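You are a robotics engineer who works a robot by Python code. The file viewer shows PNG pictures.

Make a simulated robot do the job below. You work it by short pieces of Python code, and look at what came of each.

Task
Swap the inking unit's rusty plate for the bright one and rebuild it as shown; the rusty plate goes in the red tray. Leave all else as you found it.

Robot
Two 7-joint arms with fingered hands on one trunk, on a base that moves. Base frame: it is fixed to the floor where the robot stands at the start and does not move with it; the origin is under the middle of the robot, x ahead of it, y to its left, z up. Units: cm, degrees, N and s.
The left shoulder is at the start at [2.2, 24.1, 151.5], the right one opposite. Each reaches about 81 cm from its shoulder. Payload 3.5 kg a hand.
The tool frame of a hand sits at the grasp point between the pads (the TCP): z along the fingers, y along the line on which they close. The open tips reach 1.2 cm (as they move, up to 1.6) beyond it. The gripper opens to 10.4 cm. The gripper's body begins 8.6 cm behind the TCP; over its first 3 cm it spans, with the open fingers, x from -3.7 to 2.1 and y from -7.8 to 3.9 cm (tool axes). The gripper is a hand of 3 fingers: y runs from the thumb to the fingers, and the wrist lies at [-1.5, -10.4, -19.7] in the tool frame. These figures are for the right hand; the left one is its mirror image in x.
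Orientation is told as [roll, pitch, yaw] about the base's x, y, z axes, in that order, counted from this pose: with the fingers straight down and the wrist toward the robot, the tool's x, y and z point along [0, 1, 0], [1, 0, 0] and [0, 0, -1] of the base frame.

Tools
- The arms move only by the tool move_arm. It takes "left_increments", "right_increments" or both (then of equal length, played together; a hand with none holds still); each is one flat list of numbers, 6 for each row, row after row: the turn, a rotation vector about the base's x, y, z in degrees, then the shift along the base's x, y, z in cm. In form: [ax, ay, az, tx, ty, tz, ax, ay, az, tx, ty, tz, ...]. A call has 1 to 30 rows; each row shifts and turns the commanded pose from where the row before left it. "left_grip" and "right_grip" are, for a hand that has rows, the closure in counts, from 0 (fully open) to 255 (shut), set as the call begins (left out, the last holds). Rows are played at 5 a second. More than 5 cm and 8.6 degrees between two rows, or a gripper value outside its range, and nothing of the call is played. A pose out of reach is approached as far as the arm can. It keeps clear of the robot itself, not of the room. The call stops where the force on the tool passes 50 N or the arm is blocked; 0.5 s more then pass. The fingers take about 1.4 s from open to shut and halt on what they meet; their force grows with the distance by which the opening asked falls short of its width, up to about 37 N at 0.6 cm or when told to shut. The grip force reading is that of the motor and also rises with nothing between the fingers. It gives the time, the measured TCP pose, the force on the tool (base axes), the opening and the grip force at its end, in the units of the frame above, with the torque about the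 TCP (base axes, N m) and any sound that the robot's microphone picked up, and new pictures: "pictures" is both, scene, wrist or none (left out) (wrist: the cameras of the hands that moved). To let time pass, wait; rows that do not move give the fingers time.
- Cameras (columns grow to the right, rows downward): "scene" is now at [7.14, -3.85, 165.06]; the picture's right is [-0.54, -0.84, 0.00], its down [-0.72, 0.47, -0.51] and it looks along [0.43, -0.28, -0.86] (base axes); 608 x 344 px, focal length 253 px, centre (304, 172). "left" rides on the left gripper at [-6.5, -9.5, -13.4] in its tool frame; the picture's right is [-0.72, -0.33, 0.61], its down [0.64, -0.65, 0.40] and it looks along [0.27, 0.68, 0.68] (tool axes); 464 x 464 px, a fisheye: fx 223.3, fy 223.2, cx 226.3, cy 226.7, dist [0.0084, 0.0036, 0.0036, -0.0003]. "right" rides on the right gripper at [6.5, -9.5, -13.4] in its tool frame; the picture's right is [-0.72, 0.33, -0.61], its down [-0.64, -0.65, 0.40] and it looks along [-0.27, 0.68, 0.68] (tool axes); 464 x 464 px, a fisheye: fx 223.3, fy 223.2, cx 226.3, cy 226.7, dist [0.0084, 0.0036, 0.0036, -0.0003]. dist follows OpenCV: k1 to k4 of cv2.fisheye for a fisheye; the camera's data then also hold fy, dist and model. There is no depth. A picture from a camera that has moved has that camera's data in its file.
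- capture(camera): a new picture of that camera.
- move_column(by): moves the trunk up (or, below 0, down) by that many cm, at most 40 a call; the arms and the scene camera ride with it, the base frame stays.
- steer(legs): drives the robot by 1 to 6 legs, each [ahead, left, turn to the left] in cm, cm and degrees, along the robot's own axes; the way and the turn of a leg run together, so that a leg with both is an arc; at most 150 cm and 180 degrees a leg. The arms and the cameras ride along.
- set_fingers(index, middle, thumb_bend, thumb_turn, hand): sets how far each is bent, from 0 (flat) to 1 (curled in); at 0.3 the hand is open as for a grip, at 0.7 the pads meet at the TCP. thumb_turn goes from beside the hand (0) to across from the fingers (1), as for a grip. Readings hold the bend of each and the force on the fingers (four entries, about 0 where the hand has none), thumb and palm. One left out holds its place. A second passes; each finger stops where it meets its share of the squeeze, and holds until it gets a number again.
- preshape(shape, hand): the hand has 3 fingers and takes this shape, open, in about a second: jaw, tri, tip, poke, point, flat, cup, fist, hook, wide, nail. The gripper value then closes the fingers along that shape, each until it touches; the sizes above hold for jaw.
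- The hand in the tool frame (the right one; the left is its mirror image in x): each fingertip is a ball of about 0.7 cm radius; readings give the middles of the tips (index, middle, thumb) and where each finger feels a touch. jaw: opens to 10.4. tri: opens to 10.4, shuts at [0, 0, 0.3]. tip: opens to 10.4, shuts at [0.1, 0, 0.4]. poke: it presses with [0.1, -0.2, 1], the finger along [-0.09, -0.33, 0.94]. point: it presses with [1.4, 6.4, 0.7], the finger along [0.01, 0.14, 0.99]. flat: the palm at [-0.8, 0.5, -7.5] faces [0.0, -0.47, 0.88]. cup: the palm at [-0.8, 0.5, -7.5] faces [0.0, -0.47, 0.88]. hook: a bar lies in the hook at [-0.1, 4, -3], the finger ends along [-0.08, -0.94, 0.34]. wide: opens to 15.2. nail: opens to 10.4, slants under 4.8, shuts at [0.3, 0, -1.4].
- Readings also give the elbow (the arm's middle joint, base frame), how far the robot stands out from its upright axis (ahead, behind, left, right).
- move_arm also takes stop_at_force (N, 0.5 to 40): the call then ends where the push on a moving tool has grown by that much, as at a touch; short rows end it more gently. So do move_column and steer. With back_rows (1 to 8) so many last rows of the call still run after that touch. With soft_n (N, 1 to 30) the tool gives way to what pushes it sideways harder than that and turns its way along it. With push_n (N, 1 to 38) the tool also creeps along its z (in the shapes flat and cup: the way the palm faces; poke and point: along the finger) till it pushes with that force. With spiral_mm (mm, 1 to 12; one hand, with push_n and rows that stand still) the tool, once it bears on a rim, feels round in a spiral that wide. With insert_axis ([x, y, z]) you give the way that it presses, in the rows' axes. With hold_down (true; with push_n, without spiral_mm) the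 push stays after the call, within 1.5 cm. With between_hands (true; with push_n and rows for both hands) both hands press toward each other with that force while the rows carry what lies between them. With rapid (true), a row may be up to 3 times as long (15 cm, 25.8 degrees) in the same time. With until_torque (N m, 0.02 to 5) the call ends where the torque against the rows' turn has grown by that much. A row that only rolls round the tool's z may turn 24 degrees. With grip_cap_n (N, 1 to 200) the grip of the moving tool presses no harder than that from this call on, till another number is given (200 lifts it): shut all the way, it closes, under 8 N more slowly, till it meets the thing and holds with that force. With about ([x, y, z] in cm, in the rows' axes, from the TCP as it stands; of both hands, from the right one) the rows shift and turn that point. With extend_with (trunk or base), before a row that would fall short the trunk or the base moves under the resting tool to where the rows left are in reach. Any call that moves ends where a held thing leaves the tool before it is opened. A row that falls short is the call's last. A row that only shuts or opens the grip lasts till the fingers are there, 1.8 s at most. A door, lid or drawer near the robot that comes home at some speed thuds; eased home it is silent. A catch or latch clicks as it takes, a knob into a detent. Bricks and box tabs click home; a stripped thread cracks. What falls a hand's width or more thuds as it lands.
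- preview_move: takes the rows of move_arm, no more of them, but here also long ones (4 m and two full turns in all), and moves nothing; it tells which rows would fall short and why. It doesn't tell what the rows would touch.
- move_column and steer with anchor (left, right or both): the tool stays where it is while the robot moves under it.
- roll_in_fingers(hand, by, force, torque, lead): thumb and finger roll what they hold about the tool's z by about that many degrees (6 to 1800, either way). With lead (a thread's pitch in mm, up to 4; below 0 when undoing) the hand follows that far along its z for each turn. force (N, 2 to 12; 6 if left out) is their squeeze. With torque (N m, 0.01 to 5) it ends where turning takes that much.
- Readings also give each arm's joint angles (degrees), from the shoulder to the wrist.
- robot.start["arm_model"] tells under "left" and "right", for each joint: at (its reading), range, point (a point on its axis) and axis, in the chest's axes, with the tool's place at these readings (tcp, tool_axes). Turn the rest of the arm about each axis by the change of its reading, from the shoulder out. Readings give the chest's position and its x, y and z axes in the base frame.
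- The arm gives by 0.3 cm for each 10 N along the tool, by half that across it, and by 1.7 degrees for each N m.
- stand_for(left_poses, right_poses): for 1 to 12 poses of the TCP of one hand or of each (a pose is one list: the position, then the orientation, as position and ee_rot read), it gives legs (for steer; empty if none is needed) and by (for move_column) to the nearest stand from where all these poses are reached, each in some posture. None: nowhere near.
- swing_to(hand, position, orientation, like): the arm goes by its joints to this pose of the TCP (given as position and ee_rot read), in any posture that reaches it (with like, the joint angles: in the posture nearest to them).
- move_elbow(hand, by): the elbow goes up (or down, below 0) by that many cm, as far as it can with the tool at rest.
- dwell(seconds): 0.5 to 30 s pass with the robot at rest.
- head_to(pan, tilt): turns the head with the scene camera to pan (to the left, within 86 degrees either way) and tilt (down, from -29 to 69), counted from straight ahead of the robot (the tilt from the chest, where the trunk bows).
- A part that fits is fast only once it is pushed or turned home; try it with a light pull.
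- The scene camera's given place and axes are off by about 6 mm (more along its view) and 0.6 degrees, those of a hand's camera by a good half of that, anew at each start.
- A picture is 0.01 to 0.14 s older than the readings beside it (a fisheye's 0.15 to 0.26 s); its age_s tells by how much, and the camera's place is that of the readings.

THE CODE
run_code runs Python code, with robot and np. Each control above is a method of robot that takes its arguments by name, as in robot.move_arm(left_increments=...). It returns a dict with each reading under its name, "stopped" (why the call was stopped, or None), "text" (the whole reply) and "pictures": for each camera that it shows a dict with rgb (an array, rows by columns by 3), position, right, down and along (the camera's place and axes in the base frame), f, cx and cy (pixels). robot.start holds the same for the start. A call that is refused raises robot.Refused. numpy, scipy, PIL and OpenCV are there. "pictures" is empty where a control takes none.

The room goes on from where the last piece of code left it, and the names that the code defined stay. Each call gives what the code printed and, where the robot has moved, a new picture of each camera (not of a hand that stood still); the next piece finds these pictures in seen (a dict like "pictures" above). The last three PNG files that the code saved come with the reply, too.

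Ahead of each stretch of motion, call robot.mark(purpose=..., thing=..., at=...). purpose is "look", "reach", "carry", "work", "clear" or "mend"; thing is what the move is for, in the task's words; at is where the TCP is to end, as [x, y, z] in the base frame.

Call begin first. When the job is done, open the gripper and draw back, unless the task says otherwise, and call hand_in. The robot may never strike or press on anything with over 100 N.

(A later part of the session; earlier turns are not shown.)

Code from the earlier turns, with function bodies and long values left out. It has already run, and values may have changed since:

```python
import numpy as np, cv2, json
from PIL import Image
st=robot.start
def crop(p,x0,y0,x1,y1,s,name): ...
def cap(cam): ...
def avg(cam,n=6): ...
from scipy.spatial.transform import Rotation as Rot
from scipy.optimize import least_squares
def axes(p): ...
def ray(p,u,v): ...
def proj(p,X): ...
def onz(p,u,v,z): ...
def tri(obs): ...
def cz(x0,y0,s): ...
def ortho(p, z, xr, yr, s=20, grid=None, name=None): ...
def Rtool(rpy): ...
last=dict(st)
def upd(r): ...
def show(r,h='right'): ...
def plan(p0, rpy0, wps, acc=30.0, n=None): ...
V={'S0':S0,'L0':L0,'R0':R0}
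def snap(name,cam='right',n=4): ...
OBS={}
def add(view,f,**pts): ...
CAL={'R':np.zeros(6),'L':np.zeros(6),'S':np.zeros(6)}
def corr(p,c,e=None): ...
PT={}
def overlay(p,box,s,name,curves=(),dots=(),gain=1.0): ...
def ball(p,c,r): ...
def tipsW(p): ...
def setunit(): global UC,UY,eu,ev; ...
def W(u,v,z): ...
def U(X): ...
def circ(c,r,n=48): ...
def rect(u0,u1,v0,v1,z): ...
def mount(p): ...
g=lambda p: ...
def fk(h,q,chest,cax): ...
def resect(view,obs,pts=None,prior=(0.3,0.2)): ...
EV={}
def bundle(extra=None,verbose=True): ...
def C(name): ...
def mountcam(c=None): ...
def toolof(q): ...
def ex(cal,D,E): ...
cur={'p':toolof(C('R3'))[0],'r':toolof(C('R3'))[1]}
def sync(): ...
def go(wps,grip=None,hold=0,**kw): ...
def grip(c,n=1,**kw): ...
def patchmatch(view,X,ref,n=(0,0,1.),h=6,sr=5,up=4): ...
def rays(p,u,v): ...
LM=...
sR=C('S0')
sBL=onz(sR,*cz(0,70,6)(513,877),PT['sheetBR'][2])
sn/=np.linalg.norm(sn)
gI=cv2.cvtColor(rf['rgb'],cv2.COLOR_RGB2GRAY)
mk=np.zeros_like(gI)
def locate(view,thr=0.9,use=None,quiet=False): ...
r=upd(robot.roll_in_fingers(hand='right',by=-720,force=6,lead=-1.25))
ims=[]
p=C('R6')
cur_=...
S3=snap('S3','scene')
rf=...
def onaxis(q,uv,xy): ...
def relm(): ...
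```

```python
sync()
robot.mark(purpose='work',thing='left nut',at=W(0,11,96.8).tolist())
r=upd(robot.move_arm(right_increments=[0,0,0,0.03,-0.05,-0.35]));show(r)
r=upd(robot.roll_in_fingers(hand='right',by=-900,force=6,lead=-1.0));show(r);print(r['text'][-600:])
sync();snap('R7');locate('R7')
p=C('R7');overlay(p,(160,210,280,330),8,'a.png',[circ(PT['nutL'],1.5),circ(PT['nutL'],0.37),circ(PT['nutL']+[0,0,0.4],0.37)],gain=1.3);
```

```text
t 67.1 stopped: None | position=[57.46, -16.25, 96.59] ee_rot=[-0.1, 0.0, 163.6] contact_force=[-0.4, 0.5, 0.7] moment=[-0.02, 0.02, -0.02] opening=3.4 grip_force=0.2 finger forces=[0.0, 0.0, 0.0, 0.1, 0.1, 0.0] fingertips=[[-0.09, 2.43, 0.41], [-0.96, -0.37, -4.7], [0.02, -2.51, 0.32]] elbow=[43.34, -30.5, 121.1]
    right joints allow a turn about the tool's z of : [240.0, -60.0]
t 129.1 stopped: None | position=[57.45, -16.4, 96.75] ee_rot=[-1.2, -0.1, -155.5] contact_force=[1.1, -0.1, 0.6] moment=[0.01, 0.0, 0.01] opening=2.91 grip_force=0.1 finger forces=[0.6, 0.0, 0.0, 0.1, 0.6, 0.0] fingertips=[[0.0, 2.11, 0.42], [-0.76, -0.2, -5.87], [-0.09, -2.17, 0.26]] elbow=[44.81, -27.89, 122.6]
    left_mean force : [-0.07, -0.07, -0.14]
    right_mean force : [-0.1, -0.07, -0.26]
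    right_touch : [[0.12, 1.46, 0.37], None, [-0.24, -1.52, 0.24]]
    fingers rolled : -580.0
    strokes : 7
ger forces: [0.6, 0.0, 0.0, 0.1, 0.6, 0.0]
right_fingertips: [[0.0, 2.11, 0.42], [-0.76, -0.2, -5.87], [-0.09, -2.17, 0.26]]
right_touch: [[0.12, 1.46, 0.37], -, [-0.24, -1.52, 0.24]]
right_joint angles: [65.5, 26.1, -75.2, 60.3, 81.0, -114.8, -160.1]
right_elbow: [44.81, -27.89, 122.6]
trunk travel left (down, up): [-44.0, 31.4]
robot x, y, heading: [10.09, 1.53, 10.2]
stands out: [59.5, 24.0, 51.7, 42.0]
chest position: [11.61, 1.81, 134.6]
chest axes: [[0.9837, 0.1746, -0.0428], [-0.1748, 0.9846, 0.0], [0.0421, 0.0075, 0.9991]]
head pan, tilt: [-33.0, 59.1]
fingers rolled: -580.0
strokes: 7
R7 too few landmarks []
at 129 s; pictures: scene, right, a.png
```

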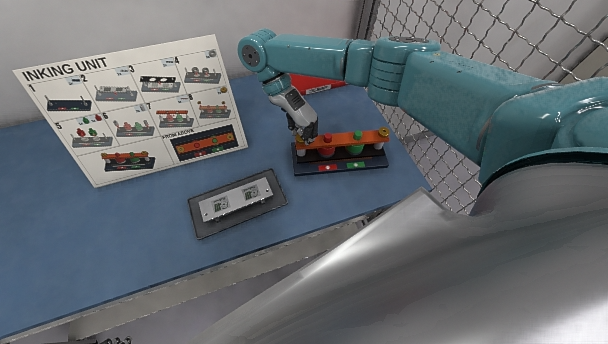

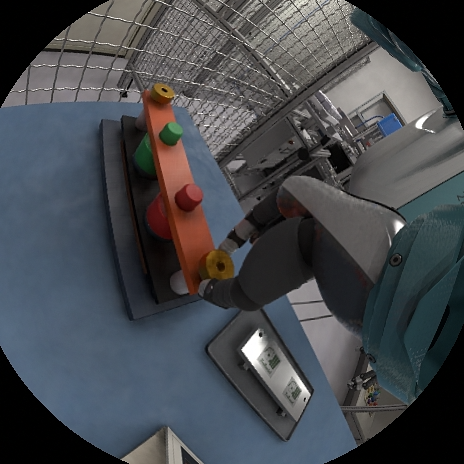

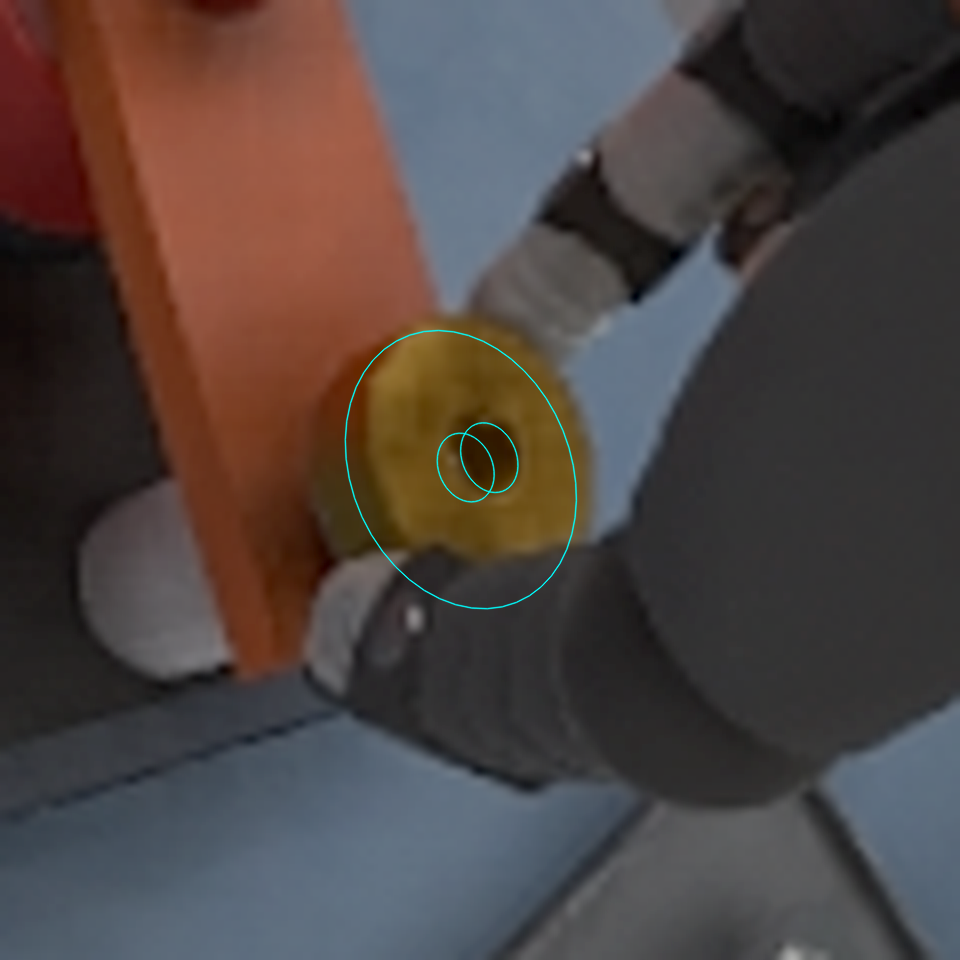

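```python
print(r['text'][:300]);print([k for k in r])
p=C('R7')
cur_=[circ(PT[k],0.4) for k in ('nutL','nutR','redtop','grntop')]+[rect(-1.85,1.85,-12.5,12.5,95.0),rect(-2.95,2.95,-12.5,12.5,89.95),rect(-5.3,5.3,-13.4,13.4,87.75)]
overlay(p,(90,70,260,330),5,'a.png',cur_,gain=1.3)
S4=snap('S4','scene');crop(S4,280,110,400,190,10,'c.png')
crop(p,195,295,325,450,8,'b.png')
```

```text
t: 129.1
left_position: [24.86, 32.73, 85.4]
left_ee_rot: [-0.1, 0.0, 10.1]
left_contact_force: [-0.2, -0.2, -0.2]
left_mean force: [-0.07, -0.07, -0.14]
left_moment: [0.02, 0.02, -0.02]
left_opening: 10.37
left_grip_force: 0.0
left_shape: jaw
left_bend: [0.3, 0.3, 0.3, 0.97]
left_finger forces: [0.
['stopped', 'text', 't', 'left_position', 'left_ee_rot', 'left_contact_force', 'left_mean force', 'left_moment', 'left_opening', 'left_grip_force', 'left_shape', 'left_bend', 'left_finger forces', 'left_fingertips', 'left_joint angles', 'left_elbow', 'right_position', 'right_ee_rot', 'right_contact_force', 'right_mean force', 'right_moment', 'right_opening', 'right_grip_force', 'right_shape', 'right_bend', 'right_finger forces', 'right_fingertips', 'right_touch', 'right_joint angles', 'right_elbow', 'trunk travel left (down, up)', 'robot x, y, heading', 'stands out', 'chest position', 'chest axes', 'head pan, tilt', 'fingers rolled', 'strokes', 'pictures']
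at 129 s; pictures: a.png, c.png, b.png
```

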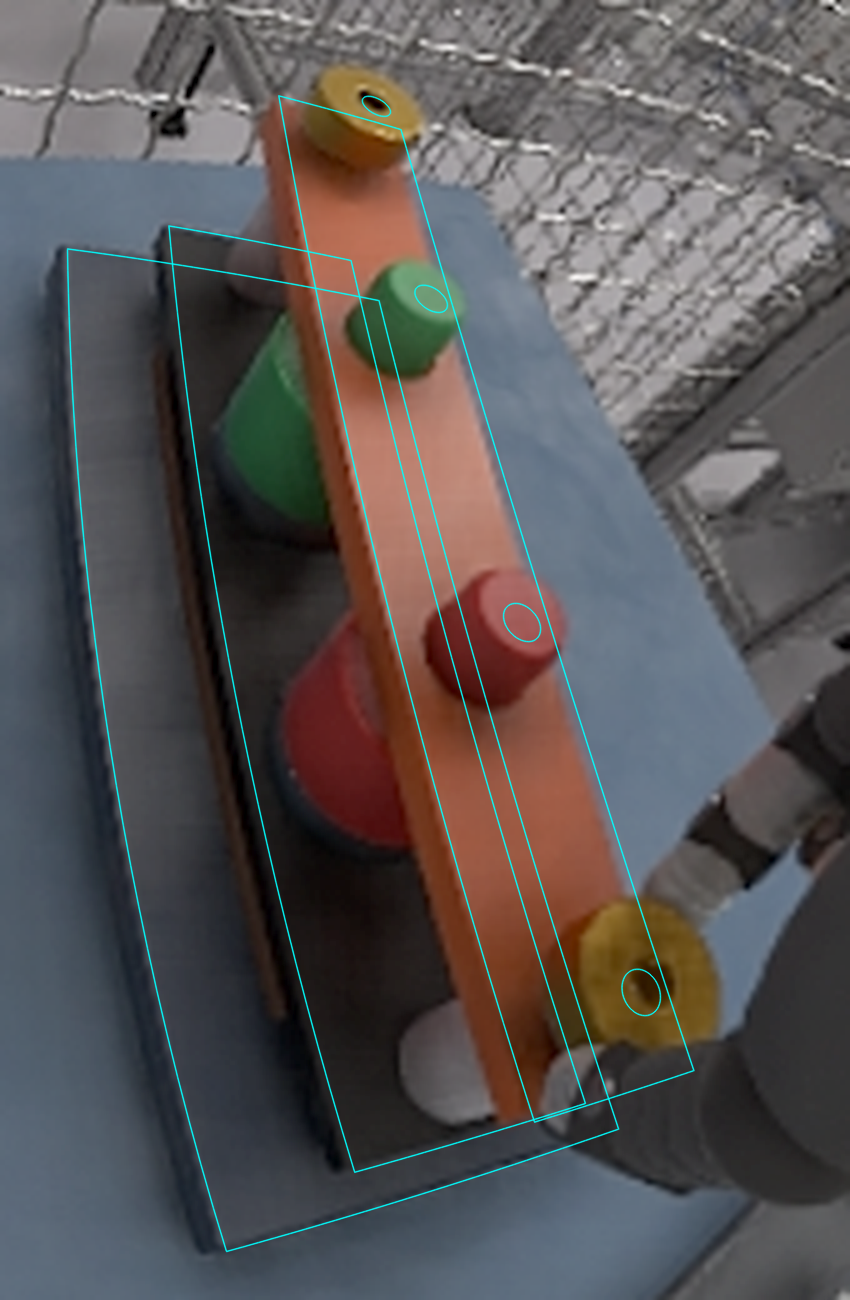

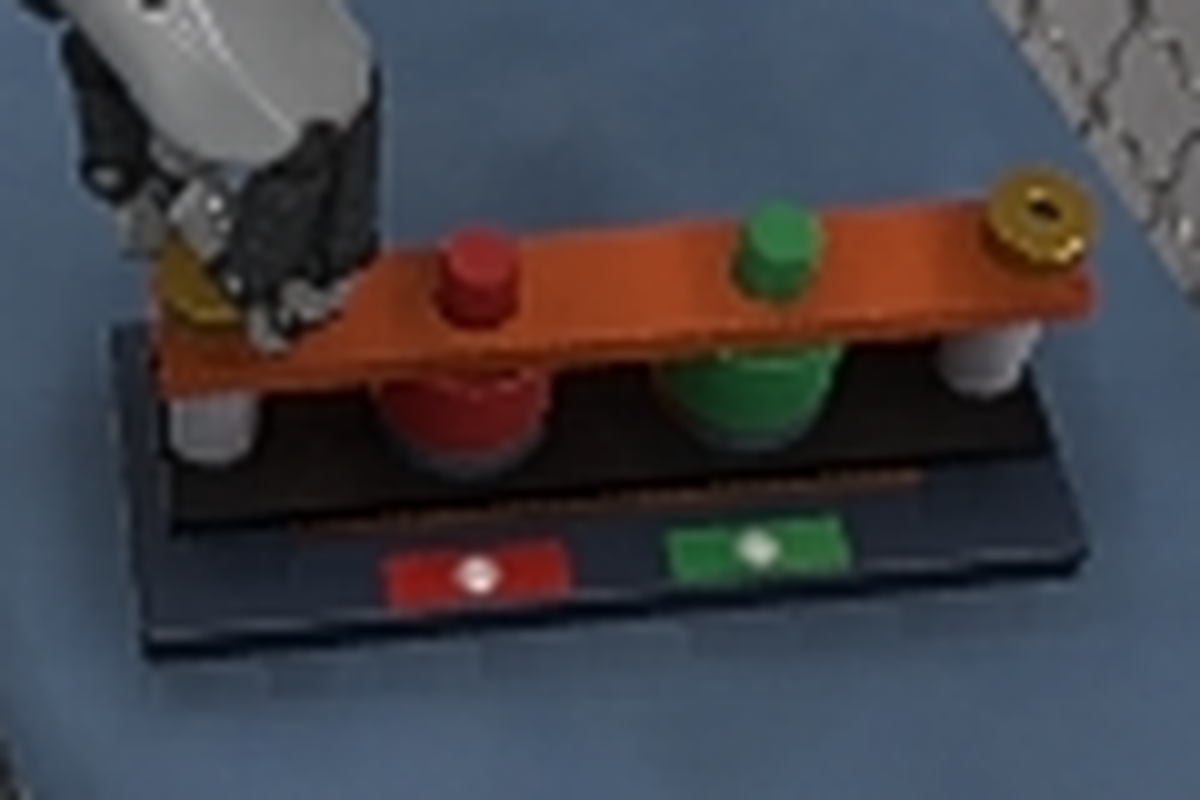

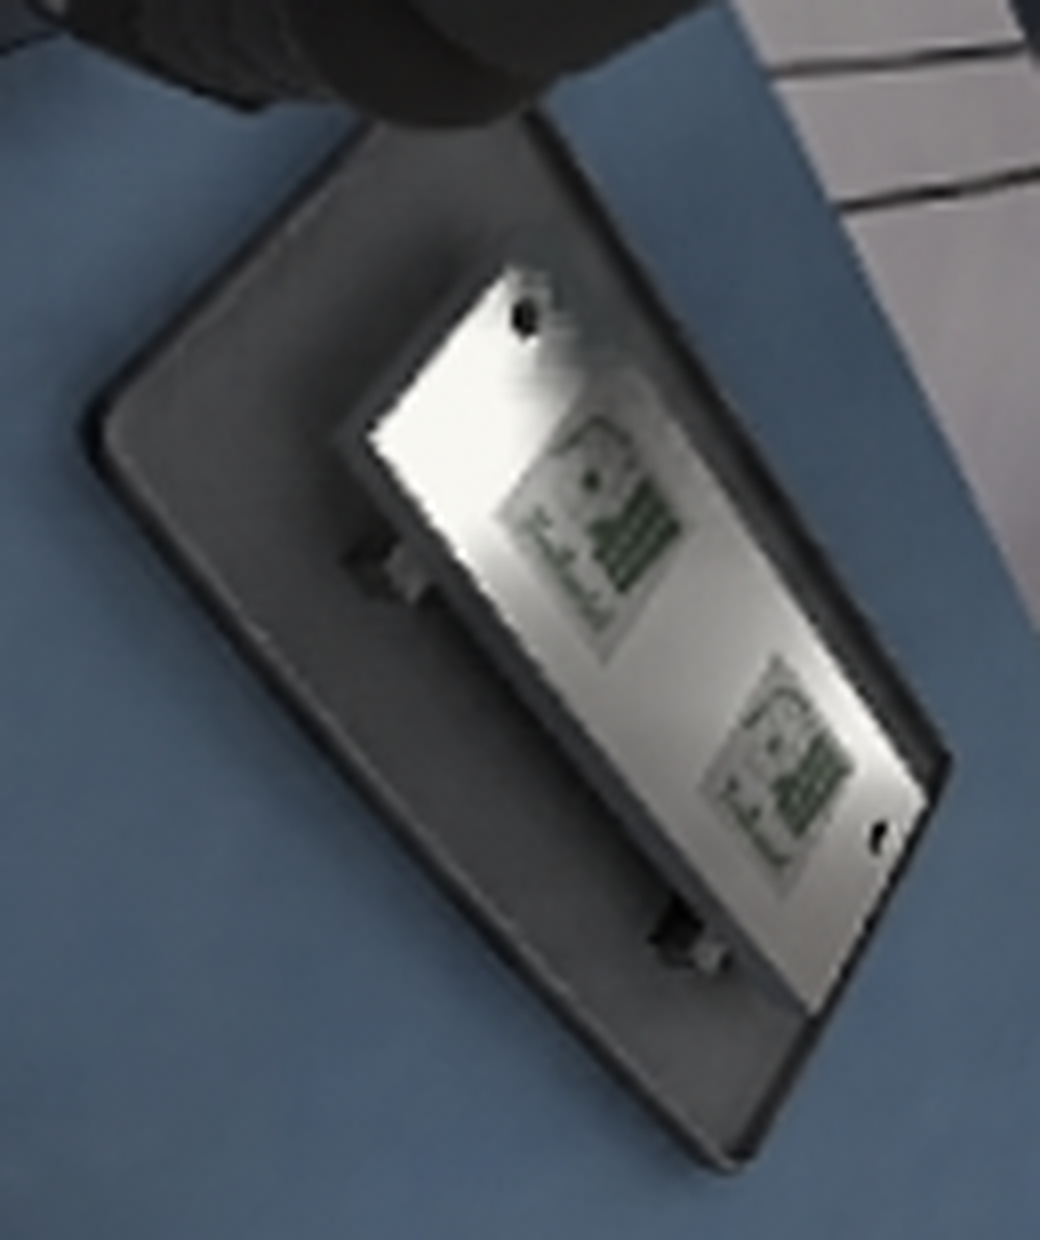

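```python
sync()
def prev(wps):
    p=cur['p'].copy();R=Rot.from_euler('xyz',cur['r'],degrees=True);rows=[]
    for pos,rv in wps:
        rows+=list(rv)+list(np.array(pos)-p);p=np.array(pos)
    return robot.preview_move(right_increments=[float(x) for x in rows])['text'].split('\n')[0]
pL=W(0,11,97);pR=W(0,-11,97)
print(prev([(pL,[1.2,0,-4.5])]+[(pL,[0,0,-20])]*17))
print(prev([(pL,[1.2,0,-4.5]),(pL,[0,0,-100]),(pL,[0,0,-100]),(pR,[0,0,0])]+[(pR,[0,0,-10])]*17))
def ik_elbows(tcp,yaw,sh):
    w=np.array(tcp)+Rtool([0,0,yaw])@np.array([-1.5,-10.4,-19.7]);d=w-sh;L=np.linalg.norm(d);u=d/L;a=(30.3**2-28**2+L*L)/(2*L);rr=np.sqrt(max(30.3**2-a*a,0))
    dn=np.array([0,0,-1.])+u[2]*u;dn/=np.linalg.norm(dn);sd=np.cross(dn,u);sd*=-np.sign(sd[1])
    j7=Rtool([0,0,yaw])@np.array([0,0.6,0.8]);out=[]
    for ph in (0,20,40,60):
        e=sh+a*u+rr*(np.cos(np.radians(ph))*dn+np.sin(np.radians(ph))*sd);f=(w-e)/28
        out.append((ph,round(e[1]),round(np.degrees(np.arccos(f@j7)))))
    return w.round(0),out
for z in (134.5,146):
  for y in (-150,-120,-90,-60,-30,0,20): print(z,y,ik_elbows(pR,y,np.array([17.7,-21.5,z])))
```

```text
right hand would fall short: row 17, 18 (row 17: joint 6, 7 at its end (1 is at the shoulder); short by 0.1 cm and 5.0 degrees; another posture of the arm reaches the last pose; with extend_with the robot looks for a place from which the rows are in reach)
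right hand would fall short: row 19, 20, 21 (row 19: joint 6, 7 at its end (1 is at the shoulder); short by 0.3 cm and 11.0 degrees; another posture of the arm reaches the last pose; with extend_with the robot looks for a place from which the rows are in reach)
134.5 -150 (array([ 60., -31., 117.]), [(0, -25, 130), (20, -31, 135), (40, -36, 133), (60, -41, 126)])
134.5 -120 (array([ 55., -28., 117.]), [(0, -23, 119), (20, -30, 126), (40, -37, 127), (60, -41, 123)])
134.5 -90 (array([ 50., -27., 117.]), [(0, -23, 104), (20, -30, 112), (40, -37, 115), (60, -43, 113)])
134.5 -60 (array([ 45., -29., 117.]), [(0, -22, 88), (20, -30, 94), (40, -38, 96), (60, -44, 95)])
134.5 -30 (array([ 41., -34., 117.]), [(0, -22, 80), (20, -30, 79), (40, -38, 77), (60, -44, 72)])
134.5 0 (array([ 41., -39., 117.]), [(0, -24, 85), (20, -31, 78), (40, -38, 69), (60, -44, 58)])
134.5 20 (array([ 42., -43., 117.]), [(0, -26, 94), (20, -32, 84), (40, -39, 72), (60, -44, 59)])
146 -150 (array([ 60., -31., 117.]), [(0, -25, 111), (20, -29, 113), (40, -34, 112), (60, -37, 108)])
146 -120 (array([ 55., -28., 117.]), [(0, -23, 101), (20, -29, 106), (40, -34, 107), (60, -38, 105)])
146 -90 (array([ 50., -27., 117.]), [(0, -22, 85), (20, -29, 92), (40, -35, 95), (60, -40, 95)])
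146 -60 (array([ 45., -29., 117.]), [(0, -22, 66), (20, -29, 72), (40, -35, 76), (60, -41, 77)])
146 -30 (array([ 41., -34., 117.]), [(0, -21, 55), (20, -28, 55), (40, -35, 55), (60, -41, 54)])
146 0 (array([ 41., -39., 117.]), [(0, -22, 63), (20, -28, 57), (40, -35, 49), (60, -41, 40)])
146 20 (array([ 42., -43., 117.]), [(0, -24, 74), (20, -30, 66), (40, -36, 55), (60, -41, 44)])
at 129 s; pictures: scene
```

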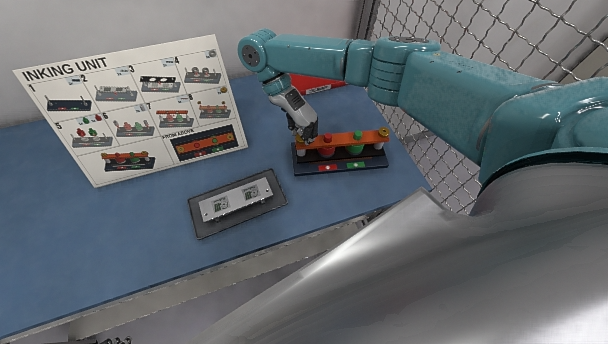

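```python
def turnrows(total,dz=0,step=20):
    n=int(np.ceil(abs(total)/step))+1
    w=np.ones(n);w[0]=w[-1]=0.5;w/=w.sum()
    rows=np.zeros((n,6));rows[:,2]=total*w;rows[:,5]=dz*w
    return rows
def mv(rows,quiet=False,**kw):
    r=upd(robot.move_arm(right_increments=[float(x) for x in np.ravel(rows)],**kw))
    if not quiet: show(r)
    return r
robot.mark(purpose='work',thing='left nut',at=W(0,11,96.6).tolist())
rows=np.vstack([np.zeros((2,6)),turnrows(-264.5,-0.1),np.zeros((2,6))])
try:
    r=mv(rows,right_grip=163)
except robot.Refused as e: print('refused',e)
print(last['right_joint angles'],last['stands out'])
sync();snap('R8');locate('R8')
p=C('R8');overlay(p,(160,210,280,330),8,'a.png',[circ(PT['nutL'],1.5),circ(PT['nutL'],0.37),circ(PT['nutL']+[0,0,0.4],0.37)],gain=1.3);
```

```text
t 133.3 stopped: None | position=[57.48, -16.41, 96.67] ee_rot=[-1.2, -0.3, -59.8] contact_force=[0.2, -0.1, 0.1] moment=[0.01, 0.0, 0.02] opening=3.64 grip_force=0.1 finger forces=[0.1, 0.0, 0.1, 0.1, 0.0, 0.0] fingertips=[[-0.05, 2.64, 0.46], [-0.87, -0.44, -4.72], [0.03, -2.69, 0.27]] elbow=[39.87, -33.38, 117.07]
    left_mean force : [0.12, -0.01, 0.12]
    right_mean force : [-0.88, 0.09, -0.66]
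    right joints allow a turn about the tool's z of : [50.0, -110.0]
[48.7, 35.7, -68.2, 103.4, 25.3, -115.0, 122.6] [47.9, 24.0, 51.7, 46.6]
R8 too few landmarks []
at 133 s; pictures: scene, right, a.png
```

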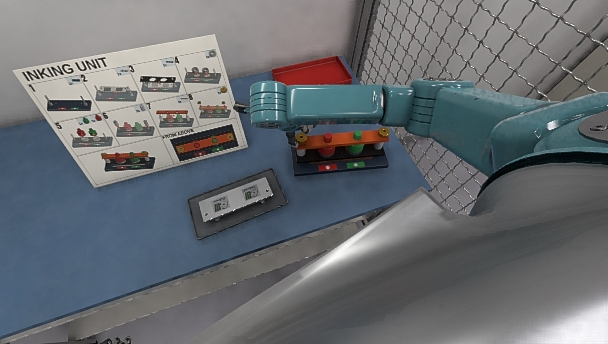

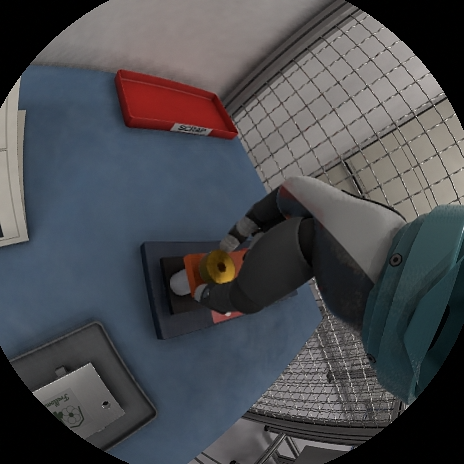

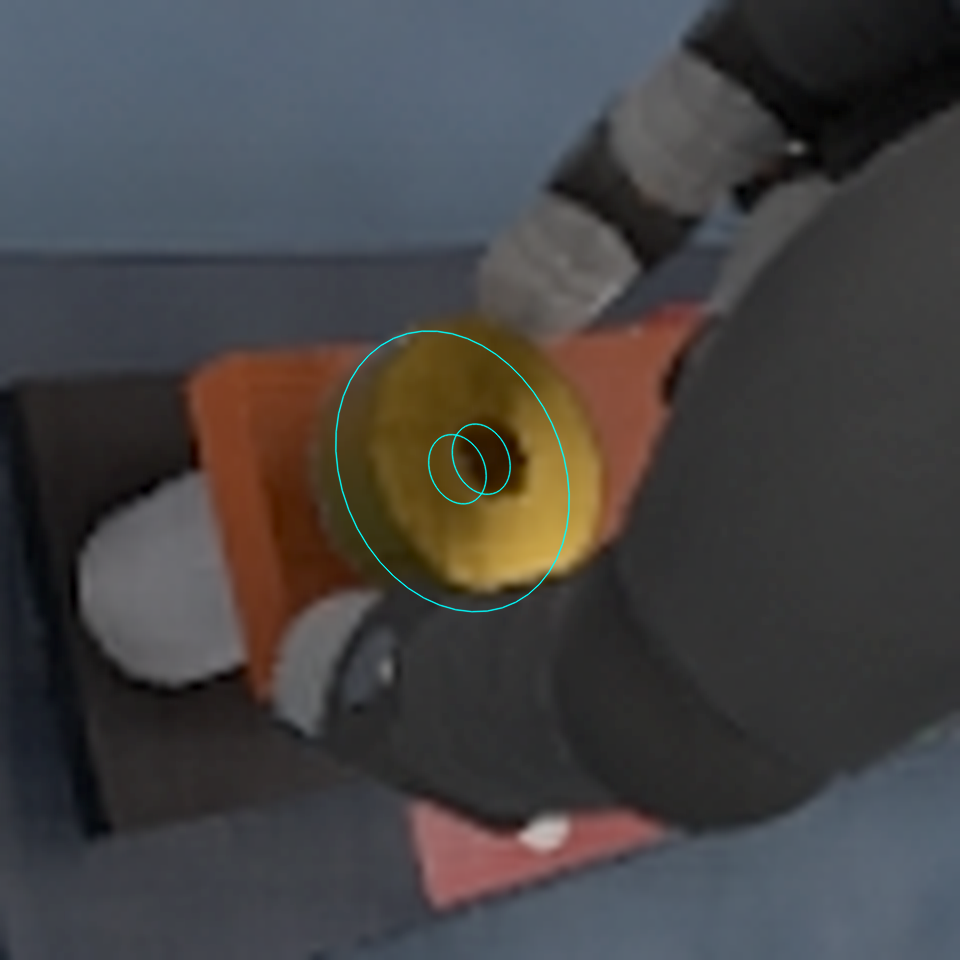

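```python
def rows_from(poses):
    p=cur['p'];R=Rot.from_euler('xyz',cur['r'],degrees=True);rows=[]
    for q,rp in poses:
        Rn=Rot.from_euler('xyz',rp,degrees=True);rows.append(np.r_[np.degrees((Rn*R.inv()).as_rotvec()),np.array(q)-p]);p=np.array(q,float);R=Rn
    return np.array(rows)
def play(poses,quiet=True,**kw):
    r=mv(rows_from(poses),quiet=quiet,**kw);cur['p']=np.array(poses[-1][0],float);cur['r']=np.array(poses[-1][1],float)
    if r['stopped']: print('STOPPED',r['stopped']);sync()
    return r
OFF=np.array([-0.04,-0.08,0])
def npose(c,z,yaw): return (np.r_[c[:2],z]-Rtool([0,0,yaw])@OFF,[0,0,yaw])
def sweep(c,z0,z1,y0,y1,step=20):
    n=int(np.ceil(abs(y1-y0)/step))+1;w=np.ones(n);w[0]=w[-1]=0.5;s=np.cumsum(w)/w.sum()
    return [npose(c,z0+(z1-z0)*k,y0+(y1-y0)*k) for k in s]
def brief(tag,r):
    print(tag,'t',r['t'],'pos',r['right_position'],'rot',r['right_ee_rot'],'F',r.get('right_mean force',r['right_contact_force']),'M',r['right_moment'],'open',r['right_opening'],'ff',r['right_finger forces'],'touch',r.get('right_touch'),'elbow',r['right_elbow'],'j6',r['right_joint angles'][5],'out',r['stands out'][3],[ (k,r[k]) for k in r if 'sound' in k or 'heard' in k])
NS={'z':96.62,'turned':1300.,'pitch':0.1}
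def undo_stroke(c,y1,pull=0.15):
    y0=cur['r'][2];z=NS['z']
    r=play([npose(c,z,y0)],right_grip=255,grip_cap_n=7)
    if r['right_opening']<2.0: brief('lost',r);return 'lost'
    dz=NS['pitch']*(y1-y0)/360
    ps=sweep(c,z,z+dz,y0,y1)+[npose(c,z+dz+pull,y1)]*4
    r=play(ps);NS['z']+=dz;NS['turned']+=y1-y0;brief('turned %d'%NS['turned'],r)
    return r
def wind_back(c,y0):
    y1=cur['r'][2];z=NS['z']
    return play([npose(c,z,y1)]*2+sweep(c,z,z,y1,y0,step=23),right_grip=163)
NL=PT['nutL'].copy()
cur['r'][2]=-60
r=undo_stroke(NL,140)
snap('R9');p=C('R9');overlay(p,(160,210,280,330),8,'a.png',[circ(PT['nutL'],1.5),circ(PT['nutL'],0.37),circ(PT['nutL']+[0,0,0.4],0.37)],gain=1.3);
```

```text
turned 1500 t 137.4 pos [57.37, -16.47, 96.66] rot [-0.1, 0.1, 140.0] F [0.85, 1.53, -2.45] M [0.03, -0.01, -0.05] open 2.43 ff [6.6, 0.0, 0.0, 0.0, 5.5, 0.0] touch [[0.05, 1.48, 0.38], None, [-0.2, -1.54, 0.29]] elbow [43.1, -34.9, 125.2] j6 -84.5 out 48.1 []
at 137 s; pictures: scene, right, a.png
```

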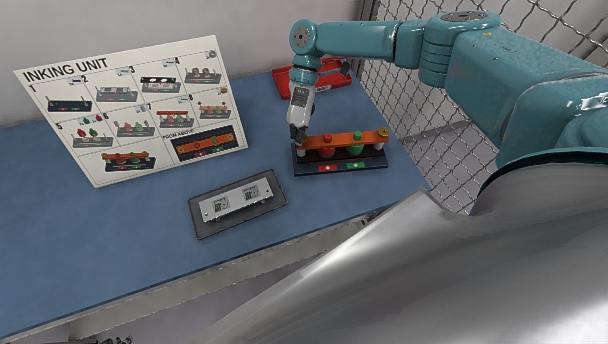

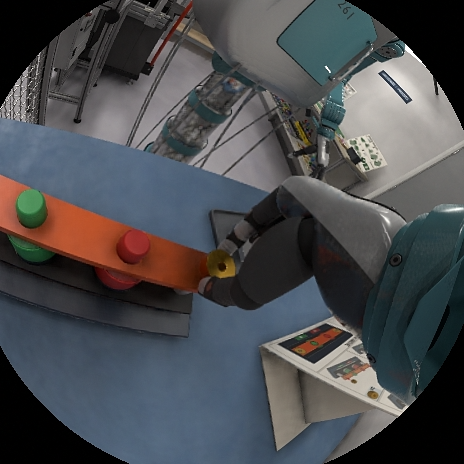

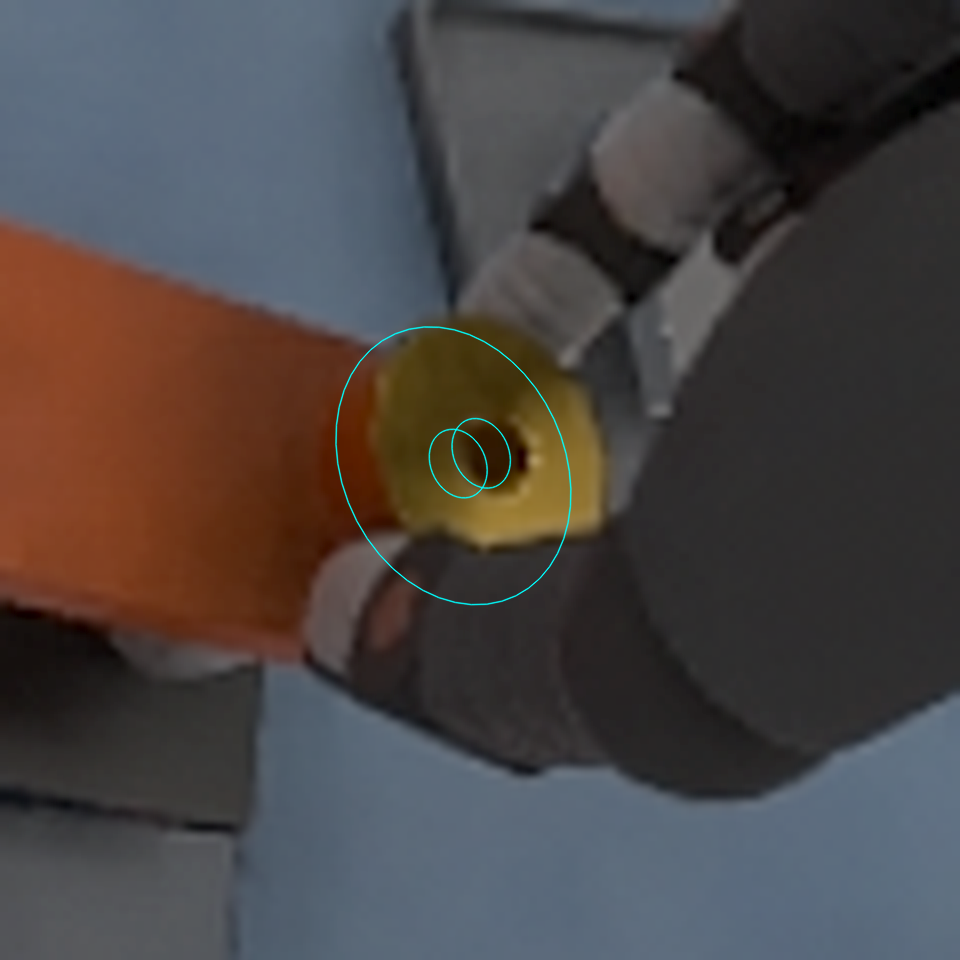

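```python
def holepix(p,c0=(221.5,266.5)):
    g=p['rgb'].astype(float).sum(2);x0,y0=int(round(c0[0])),int(round(c0[1]))
    sub=g[y0-8:y0+9,x0-8:x0+9];yy,xx=np.mgrid[-8:9,-8:9];m=np.hypot(xx,yy)<=8
    lo=np.percentile(sub[m],8);ring=np.percentile(sub[m&(np.hypot(xx,yy)>6)],20);w=np.clip(((lo+ring)/2+0.25*(ring-lo)-sub)/(0.5*(ring-lo)+1e-6),0,1)*m
    return np.array([x0+(w*xx).sum()/w.sum(),y0+(w*yy).sum()/w.sum()])
def nutinhand(p):
    uv=holepix(p);m=mountcam();s=least_squares(lambda z:proj(m,np.array([-0.1,-0.08,z[0]]))-uv,[0.]);return uv,round(float(-s.x[0]),2),s.fun
for k in ('R5','R7','R9'): print(k,nutinhand(V[k]))
robot.mark(purpose='work',thing='left nut',at=W(0,11,97).tolist())
for i in range(5):
    wind_back(NL,-40)
    r=undo_stroke(NL,140)
    if r=='lost' or r['stopped']: break
    print('    nut top above TCP',nutinhand(cap('right')))
    if r['right_mean force'][2]>-1.4: print('free?');break
```

```text
R5 (array([221.12, 266.56]), 0.34, array([0.04, 0.09]))
R7 (array([220.22, 265.84]), 0.27, array([0.46, 1.02]))
R9 (array([221.45, 265.84]), 0.41, array([0.26, 0.57]))
turned 1680 t 144.9 pos [57.25, -16.38, 96.88] rot [0.0, 0.3, 140.4] F [-0.09, 1.37, -0.1] M [-0.01, 0.02, 0.03] open 2.31 ff [6.0, 0.1, 0.0, 0.0, 5.5, 0.0] touch [[0.08, 1.43, 0.39], None, [-0.25, -1.53, 0.3]] elbow [43.23, -35.14, 125.79] j6 -83.2 out 48.0 []
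    nut top above TCP (array([220.47, 265.96]), 0.3, array([0.37, 0.83]))
free?
at 145 s; pictures: scene
```

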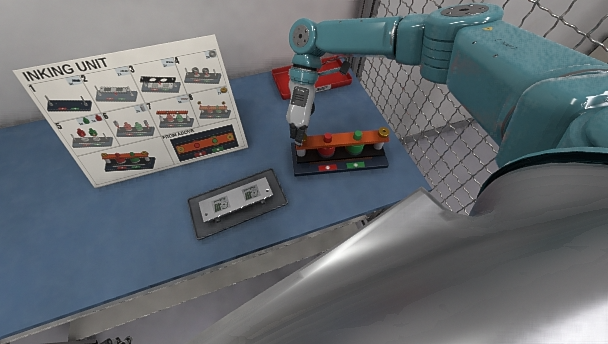

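```python
robot.mark(purpose='carry',thing='left nut',at=W(0,11,97.5).tolist())
z=NS['z']+0.15
r=play([npose(NL,z+0.25,140),npose(NL,z+0.5,140)]+[npose(NL,z+0.5,140)]*3,stop_at_force=4);brief('lift',r)
p=snap('R10');print(nutinhand(p))
p=C('R10');overlay(p,(160,210,280,330),8,'a.png',[circ(PT['nutL'],1.5),circ(PT['nutL'],0.37),circ(PT['nutL']+[0,0,1.0],0.37)],gain=1.3);
```

```text
lift t 146.1 pos [57.45, -16.46, 97.45] rot [-0.1, 0.2, 140.2] F [-0.29, 0.75, -0.89] M [0.03, 0.0, 0.0] open 2.31 ff [6.0, 0.1, 0.0, 0.0, 5.6, 0.0] touch [[0.08, 1.34, 0.42], None, [-0.24, -1.52, 0.31]] elbow [43.47, -35.69, 126.14] j6 -83.6 out 48.2 []
(array([220.23, 265.89]), 0.27, array([0.44, 0.98]))
at 146 s; pictures: scene, right, a.png
```

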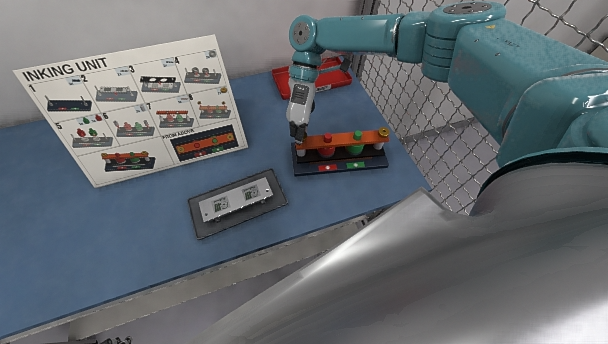

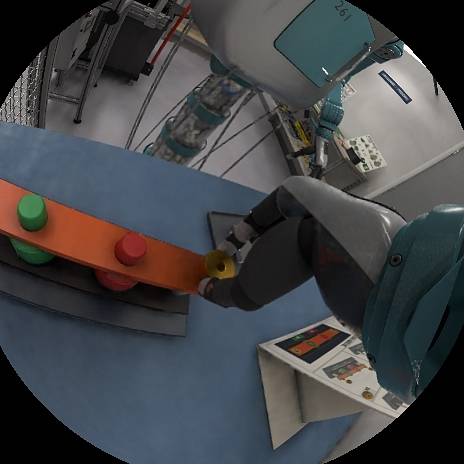

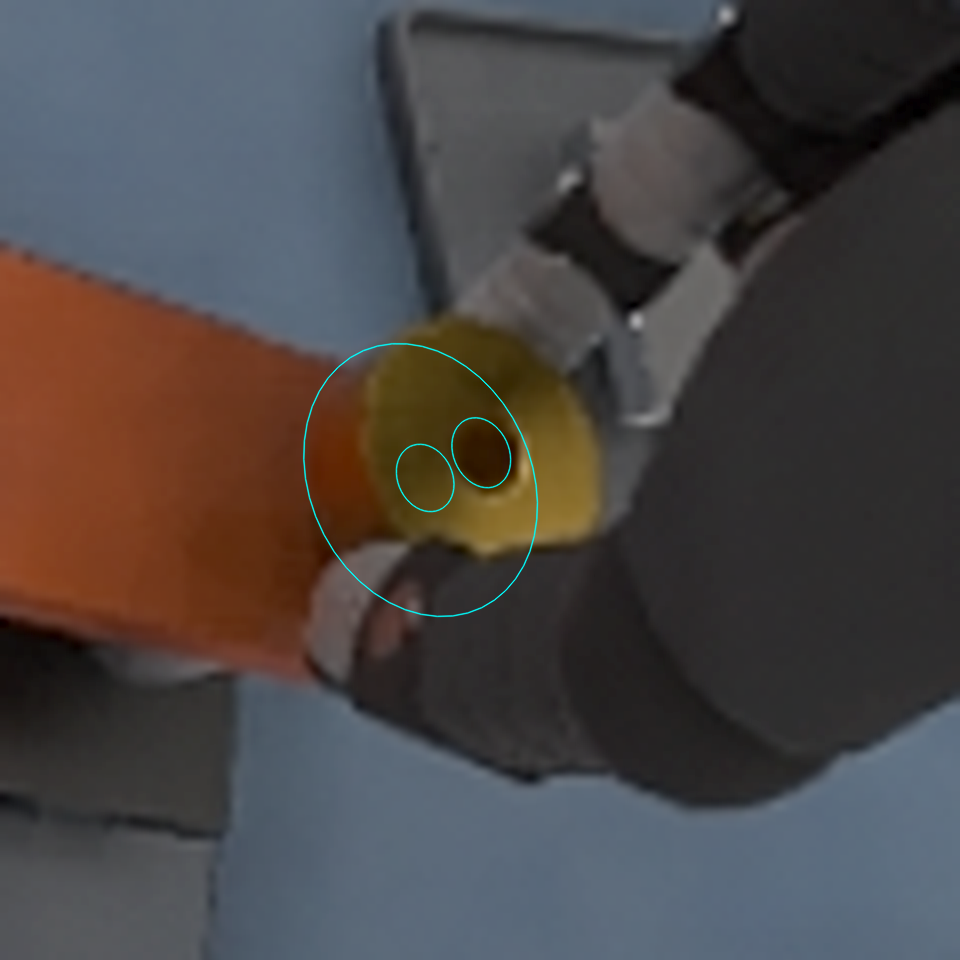

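```python
YAW=[0,0,UY];ZT=86.45
SP={'nutL':(-10.5,11.5),'spL':(-10.5,6.5),'spR':(-10.5,1.5),'nutR':(-10.5,-3.5)}
robot.mark(purpose='carry',thing='left nut',at=W(*SP['nutL'],87.6).tolist())
r=go([(np.r_[cur['p'][:2],100.5],[0,0,140],6,1),(W(-5,11.3,100.5),[0,0,62],24,2),(W(*SP['nutL'],96),YAW,24,2),(W(*SP['nutL'],88.5),YAW,14,0)])
def touch(dz,f=3,v=1.5,**kw):
    n=int(np.ceil(abs(dz)/(v*0.2)));rows=np.zeros((n,6));rows[:,5]=dz/n
    r=mv(rows,stop_at_force=f,**kw)
    if r['stopped']: sync()
    else: cur['p'][2]+=dz
    return r
if r['right_opening']>2: r=touch(-1.4,2.5)
snap('R11');print(nutinhand(V['R11']))
```

```text
Traceback (most recent call last):
  File "code29", line 5, in <module>
    r=go([(np.r_[cur['p'][:2],100.5],[0,0,140],6,1),(W(-5,11.3,100.5),[0,0,62],24,2),(W(*SP['nutL'],96),YAW,24,2),(W(*SP['nutL'],88.5),YAW,14,0)])
  File "code18", line 11, in go
    r=upd(robot.move_arm(**a,**kw)); show(r)
          ~~~~~~~~~~~~~~^^^^^^^^^^
Refused: row 8 steps farther than a row can; nothing moved
at 146 s; pictures: scene
```

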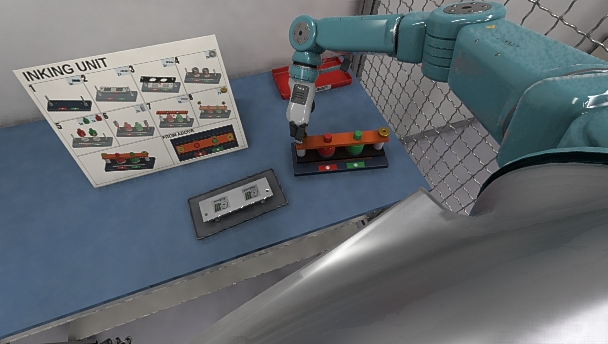

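```python
import inspect
def go(wps,grip=None,hold=0,**kw):
    rows=plan(cur['p'],cur['r'],wps)
    if hold: rows=np.vstack([rows,np.zeros((hold,6))])
    chunks=[rows] if len(rows)<=30 else np.array_split(rows,int(np.ceil(len(rows)/30)))
    for ch in chunks:
        a={} if grip is None else {'right_grip':int(grip)}
        r=mv(ch,quiet=True,**a,**kw)
        if r['stopped']: break
    cur['p']=np.array(wps[-1][0],float)
    for w in wps:
        if w[1] is not None: cur['r']=np.array(w[1],float)
    brief('go(%d rows)'%len(rows),r)
    d=np.array(r['right_position'])-cur['p'];print('   reading-cmd',d,(np.array(r['right_ee_rot'])-cur['r']+180)%360-180,'U(reading)',U(r['right_position']),'stopped',r['stopped'],[(k,r[k]) for k in r if k not in KNOWN])
    if r['stopped'] or np.linalg.norm(d)>0.7: sync();print('   synced to reading')
    return r
KNOWN=set(st)|{'left_mean force','right_mean force','right_touch',"right joints allow a turn about the tool's z of","left joints allow a turn about the tool's z of"}
def touch(dz,f=3,v=1.5,**kw):
    n=int(np.ceil(abs(dz)/(v*0.2)));rows=np.zeros((n,6));rows[:,5]=dz/n
    r=mv(rows,quiet=True,stop_at_force=f,**kw);brief('touch',r);print('   stopped',r['stopped'],[(k,r[k]) for k in r if k not in KNOWN])
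    if r['stopped']: cur['p'][2]=r['right_position'][2]
    else: cur['p'][2]+=dz
    return r
wps=[(np.r_[cur['p'][:2],100],[0,0,140],8,1),(W(-5,11.3,100),[0,0,62],25,2),(W(*SP['nutL'],95),YAW,25,2),(W(*SP['nutL'],88.5),YAW,16,0)]
print(len(plan(cur['p'],cur['r'],wps)),np.abs(plan(cur['p'],cur['r'],wps)).max(0))
robot.mark(purpose='carry',thing='left nut',at=W(*SP['nutL'],87.6).tolist())
r=go(wps)
if r['right_opening']>2 and not r['stopped']: r=touch(-1.4,2.5)
snap('R11');print(nutinhand(V['R11']))
```

```text
46 [0.   0.   8.04 0.54 0.18 2.26]
go(46 rows) t 156.0 pos [47.46, -12.85, 88.62] rot [-0.2, 0.2, -16.2] F [-0.2, 1.3, -1.4] M [0.0, -0.01, -0.02] open 2.36 ff [5.5, 0.0, 0.0, 0.0, 5.4, 0.0] touch [[0.17, 1.2, 0.48], None, [-0.13, -1.6, 0.31]] elbow [34.75, -38.32, 116.02] j6 -90.1 out 49.6 []
   reading-cmd [-0.03  0.15  0.12] [-0.2   0.2   0.11] U(reading) [-10.57  11.63  88.62] stopped None []
touch t 157.7 pos [47.59, -12.88, 87.34] rot [-0.1, 0.2, -16.2] F [-0.1, 0.8, 1.3] M [0.0, 0.01, -0.03] open 2.42 ff [6.0, 0.1, 0.0, 0.1, 6.1, 0.0] touch [[0.13, 1.22, 0.42], None, [-0.11, -1.55, 0.3]] elbow [34.73, -38.11, 115.86] j6 -88.3 out 49.3 []
   stopped stopped in row 5 (right hand): the force on the tool changed by as much as was asked; the commanded pose now lies on the row's line, as far along as the tool got [('stopped in row 5 (right hand)', "the force on the tool changed by as much as was asked; the commanded pose now lies on the row's line, as far along as the tool got")]
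(array([220.42, 267.1 ]), 0.23, array([-0.04, -0.09]))
at 158 s; pictures: scene, right
```

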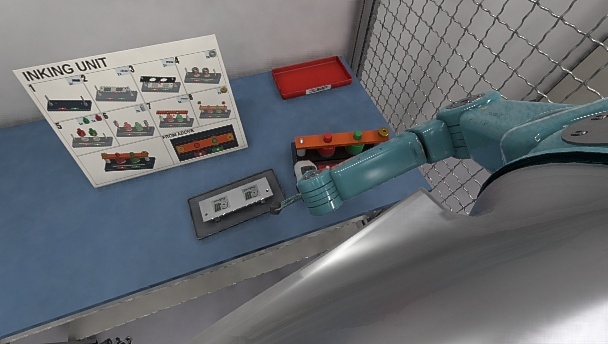

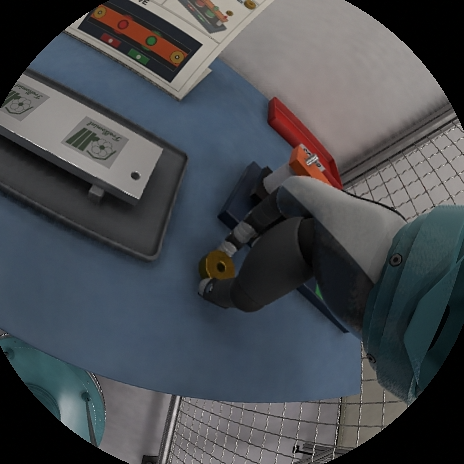

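```python
PLACE={'nutL':(np.array(last['right_position']),YAW)}
robot.mark(purpose='clear',thing='left nut',at=W(-9,9,93).tolist())
grip(150)
snap('R12')
robot.mark(purpose='reach',thing='right nut',at=W(0,-11,96.3).tolist())
r=go([(np.r_[cur['p'][:2],93],YAW,12,2),(W(-7,3,101.5),YAW,18,0)])
r=upd(robot.move_column(by=9,anchor='right'));brief('col',r);print(r['chest position'])
def swivel():
    A=np.array(last['chest axes']).T;sh=np.array(last['chest position'])+A@np.array([2,-24.05,0]);w=np.array(last['right_position'])+Rtool(last['right_ee_rot'])@np.array([-1.5,-10.4,-19.7])
    u=(w-sh)/np.linalg.norm(w-sh);dn=np.array([0,0,-1.])+u[2]*u;dn/=np.linalg.norm(dn);sd=np.cross(dn,u);sd*=-np.sign(sd[1]);e=np.array(last['right_elbow'])-sh
    rr=np.hypot(e@dn,e@sd);ph=np.degrees(np.arctan2(e@sd,e@dn));return sh,ph,rr*dn[2]*(np.cos(np.radians(25))-np.cos(np.radians(ph)))
print(swivel())
```

```text
t 159.0 stopped: None | position=[47.6, -12.89, 87.32] ee_rot=[-0.1, 0.2, -16.2] contact_force=[0.4, 0.8, 0.9] moment=[0.01, -0.01, 0.0] opening=4.3 grip_force=0.1 finger forces=[0.1, 0.0, 0.0, 0.1, 0.1, 0.1] fingertips=[[0.01, 2.72, 0.43], [-0.97, -0.36, -4.92], [0.07, -2.95, 0.27]] elbow=[34.73, -38.11, 115.86]
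    left_mean force : [0.1, -0.09, -0.03]
    right_mean force : [-0.04, 0.02, 0.24]
    right joints allow a turn about the tool's z of : [70.0, -100.0]
go(9 rows) t 161.3 pos [48.42, -22.04, 101.61] rot [-0.1, 0.2, -16.2] F [0.9, 0.2, -0.2] M [0.0, 0.03, 0.02] open 4.31 ff [0.1, 0.1, 0.0, 0.0, 0.0, 0.0] touch None elbow [31.5, -47.48, 126.68] j6 -88.1 out 58.0 []
   reading-cmd [-0.04  0.1   0.11] [-0.1   0.2   0.11] U(reading) [ -7.07   3.08 101.61] stopped None [('the right forearm leant on something, up to 6 N', '')]
col t 163.4 pos [48.32, -22.2, 101.47] rot [-0.1, 0.3, -16.2] F [-0.3, 0.2, -0.1] M [0.0, 0.04, -0.02] open 4.31 ff [0.1, 0.0, 0.0, 0.0, 0.0, 0.1] touch None elbow [31.4, -45.85, 132.0] j6 -78.6 out 56.5 []
[10.58, 1.65, 143.75]
(array([ 16.75, -21.68, 143.72]), np.float64(94.13128443361026), np.float64(-16.720785208746033))
at 163 s; pictures: scene, right, left
```

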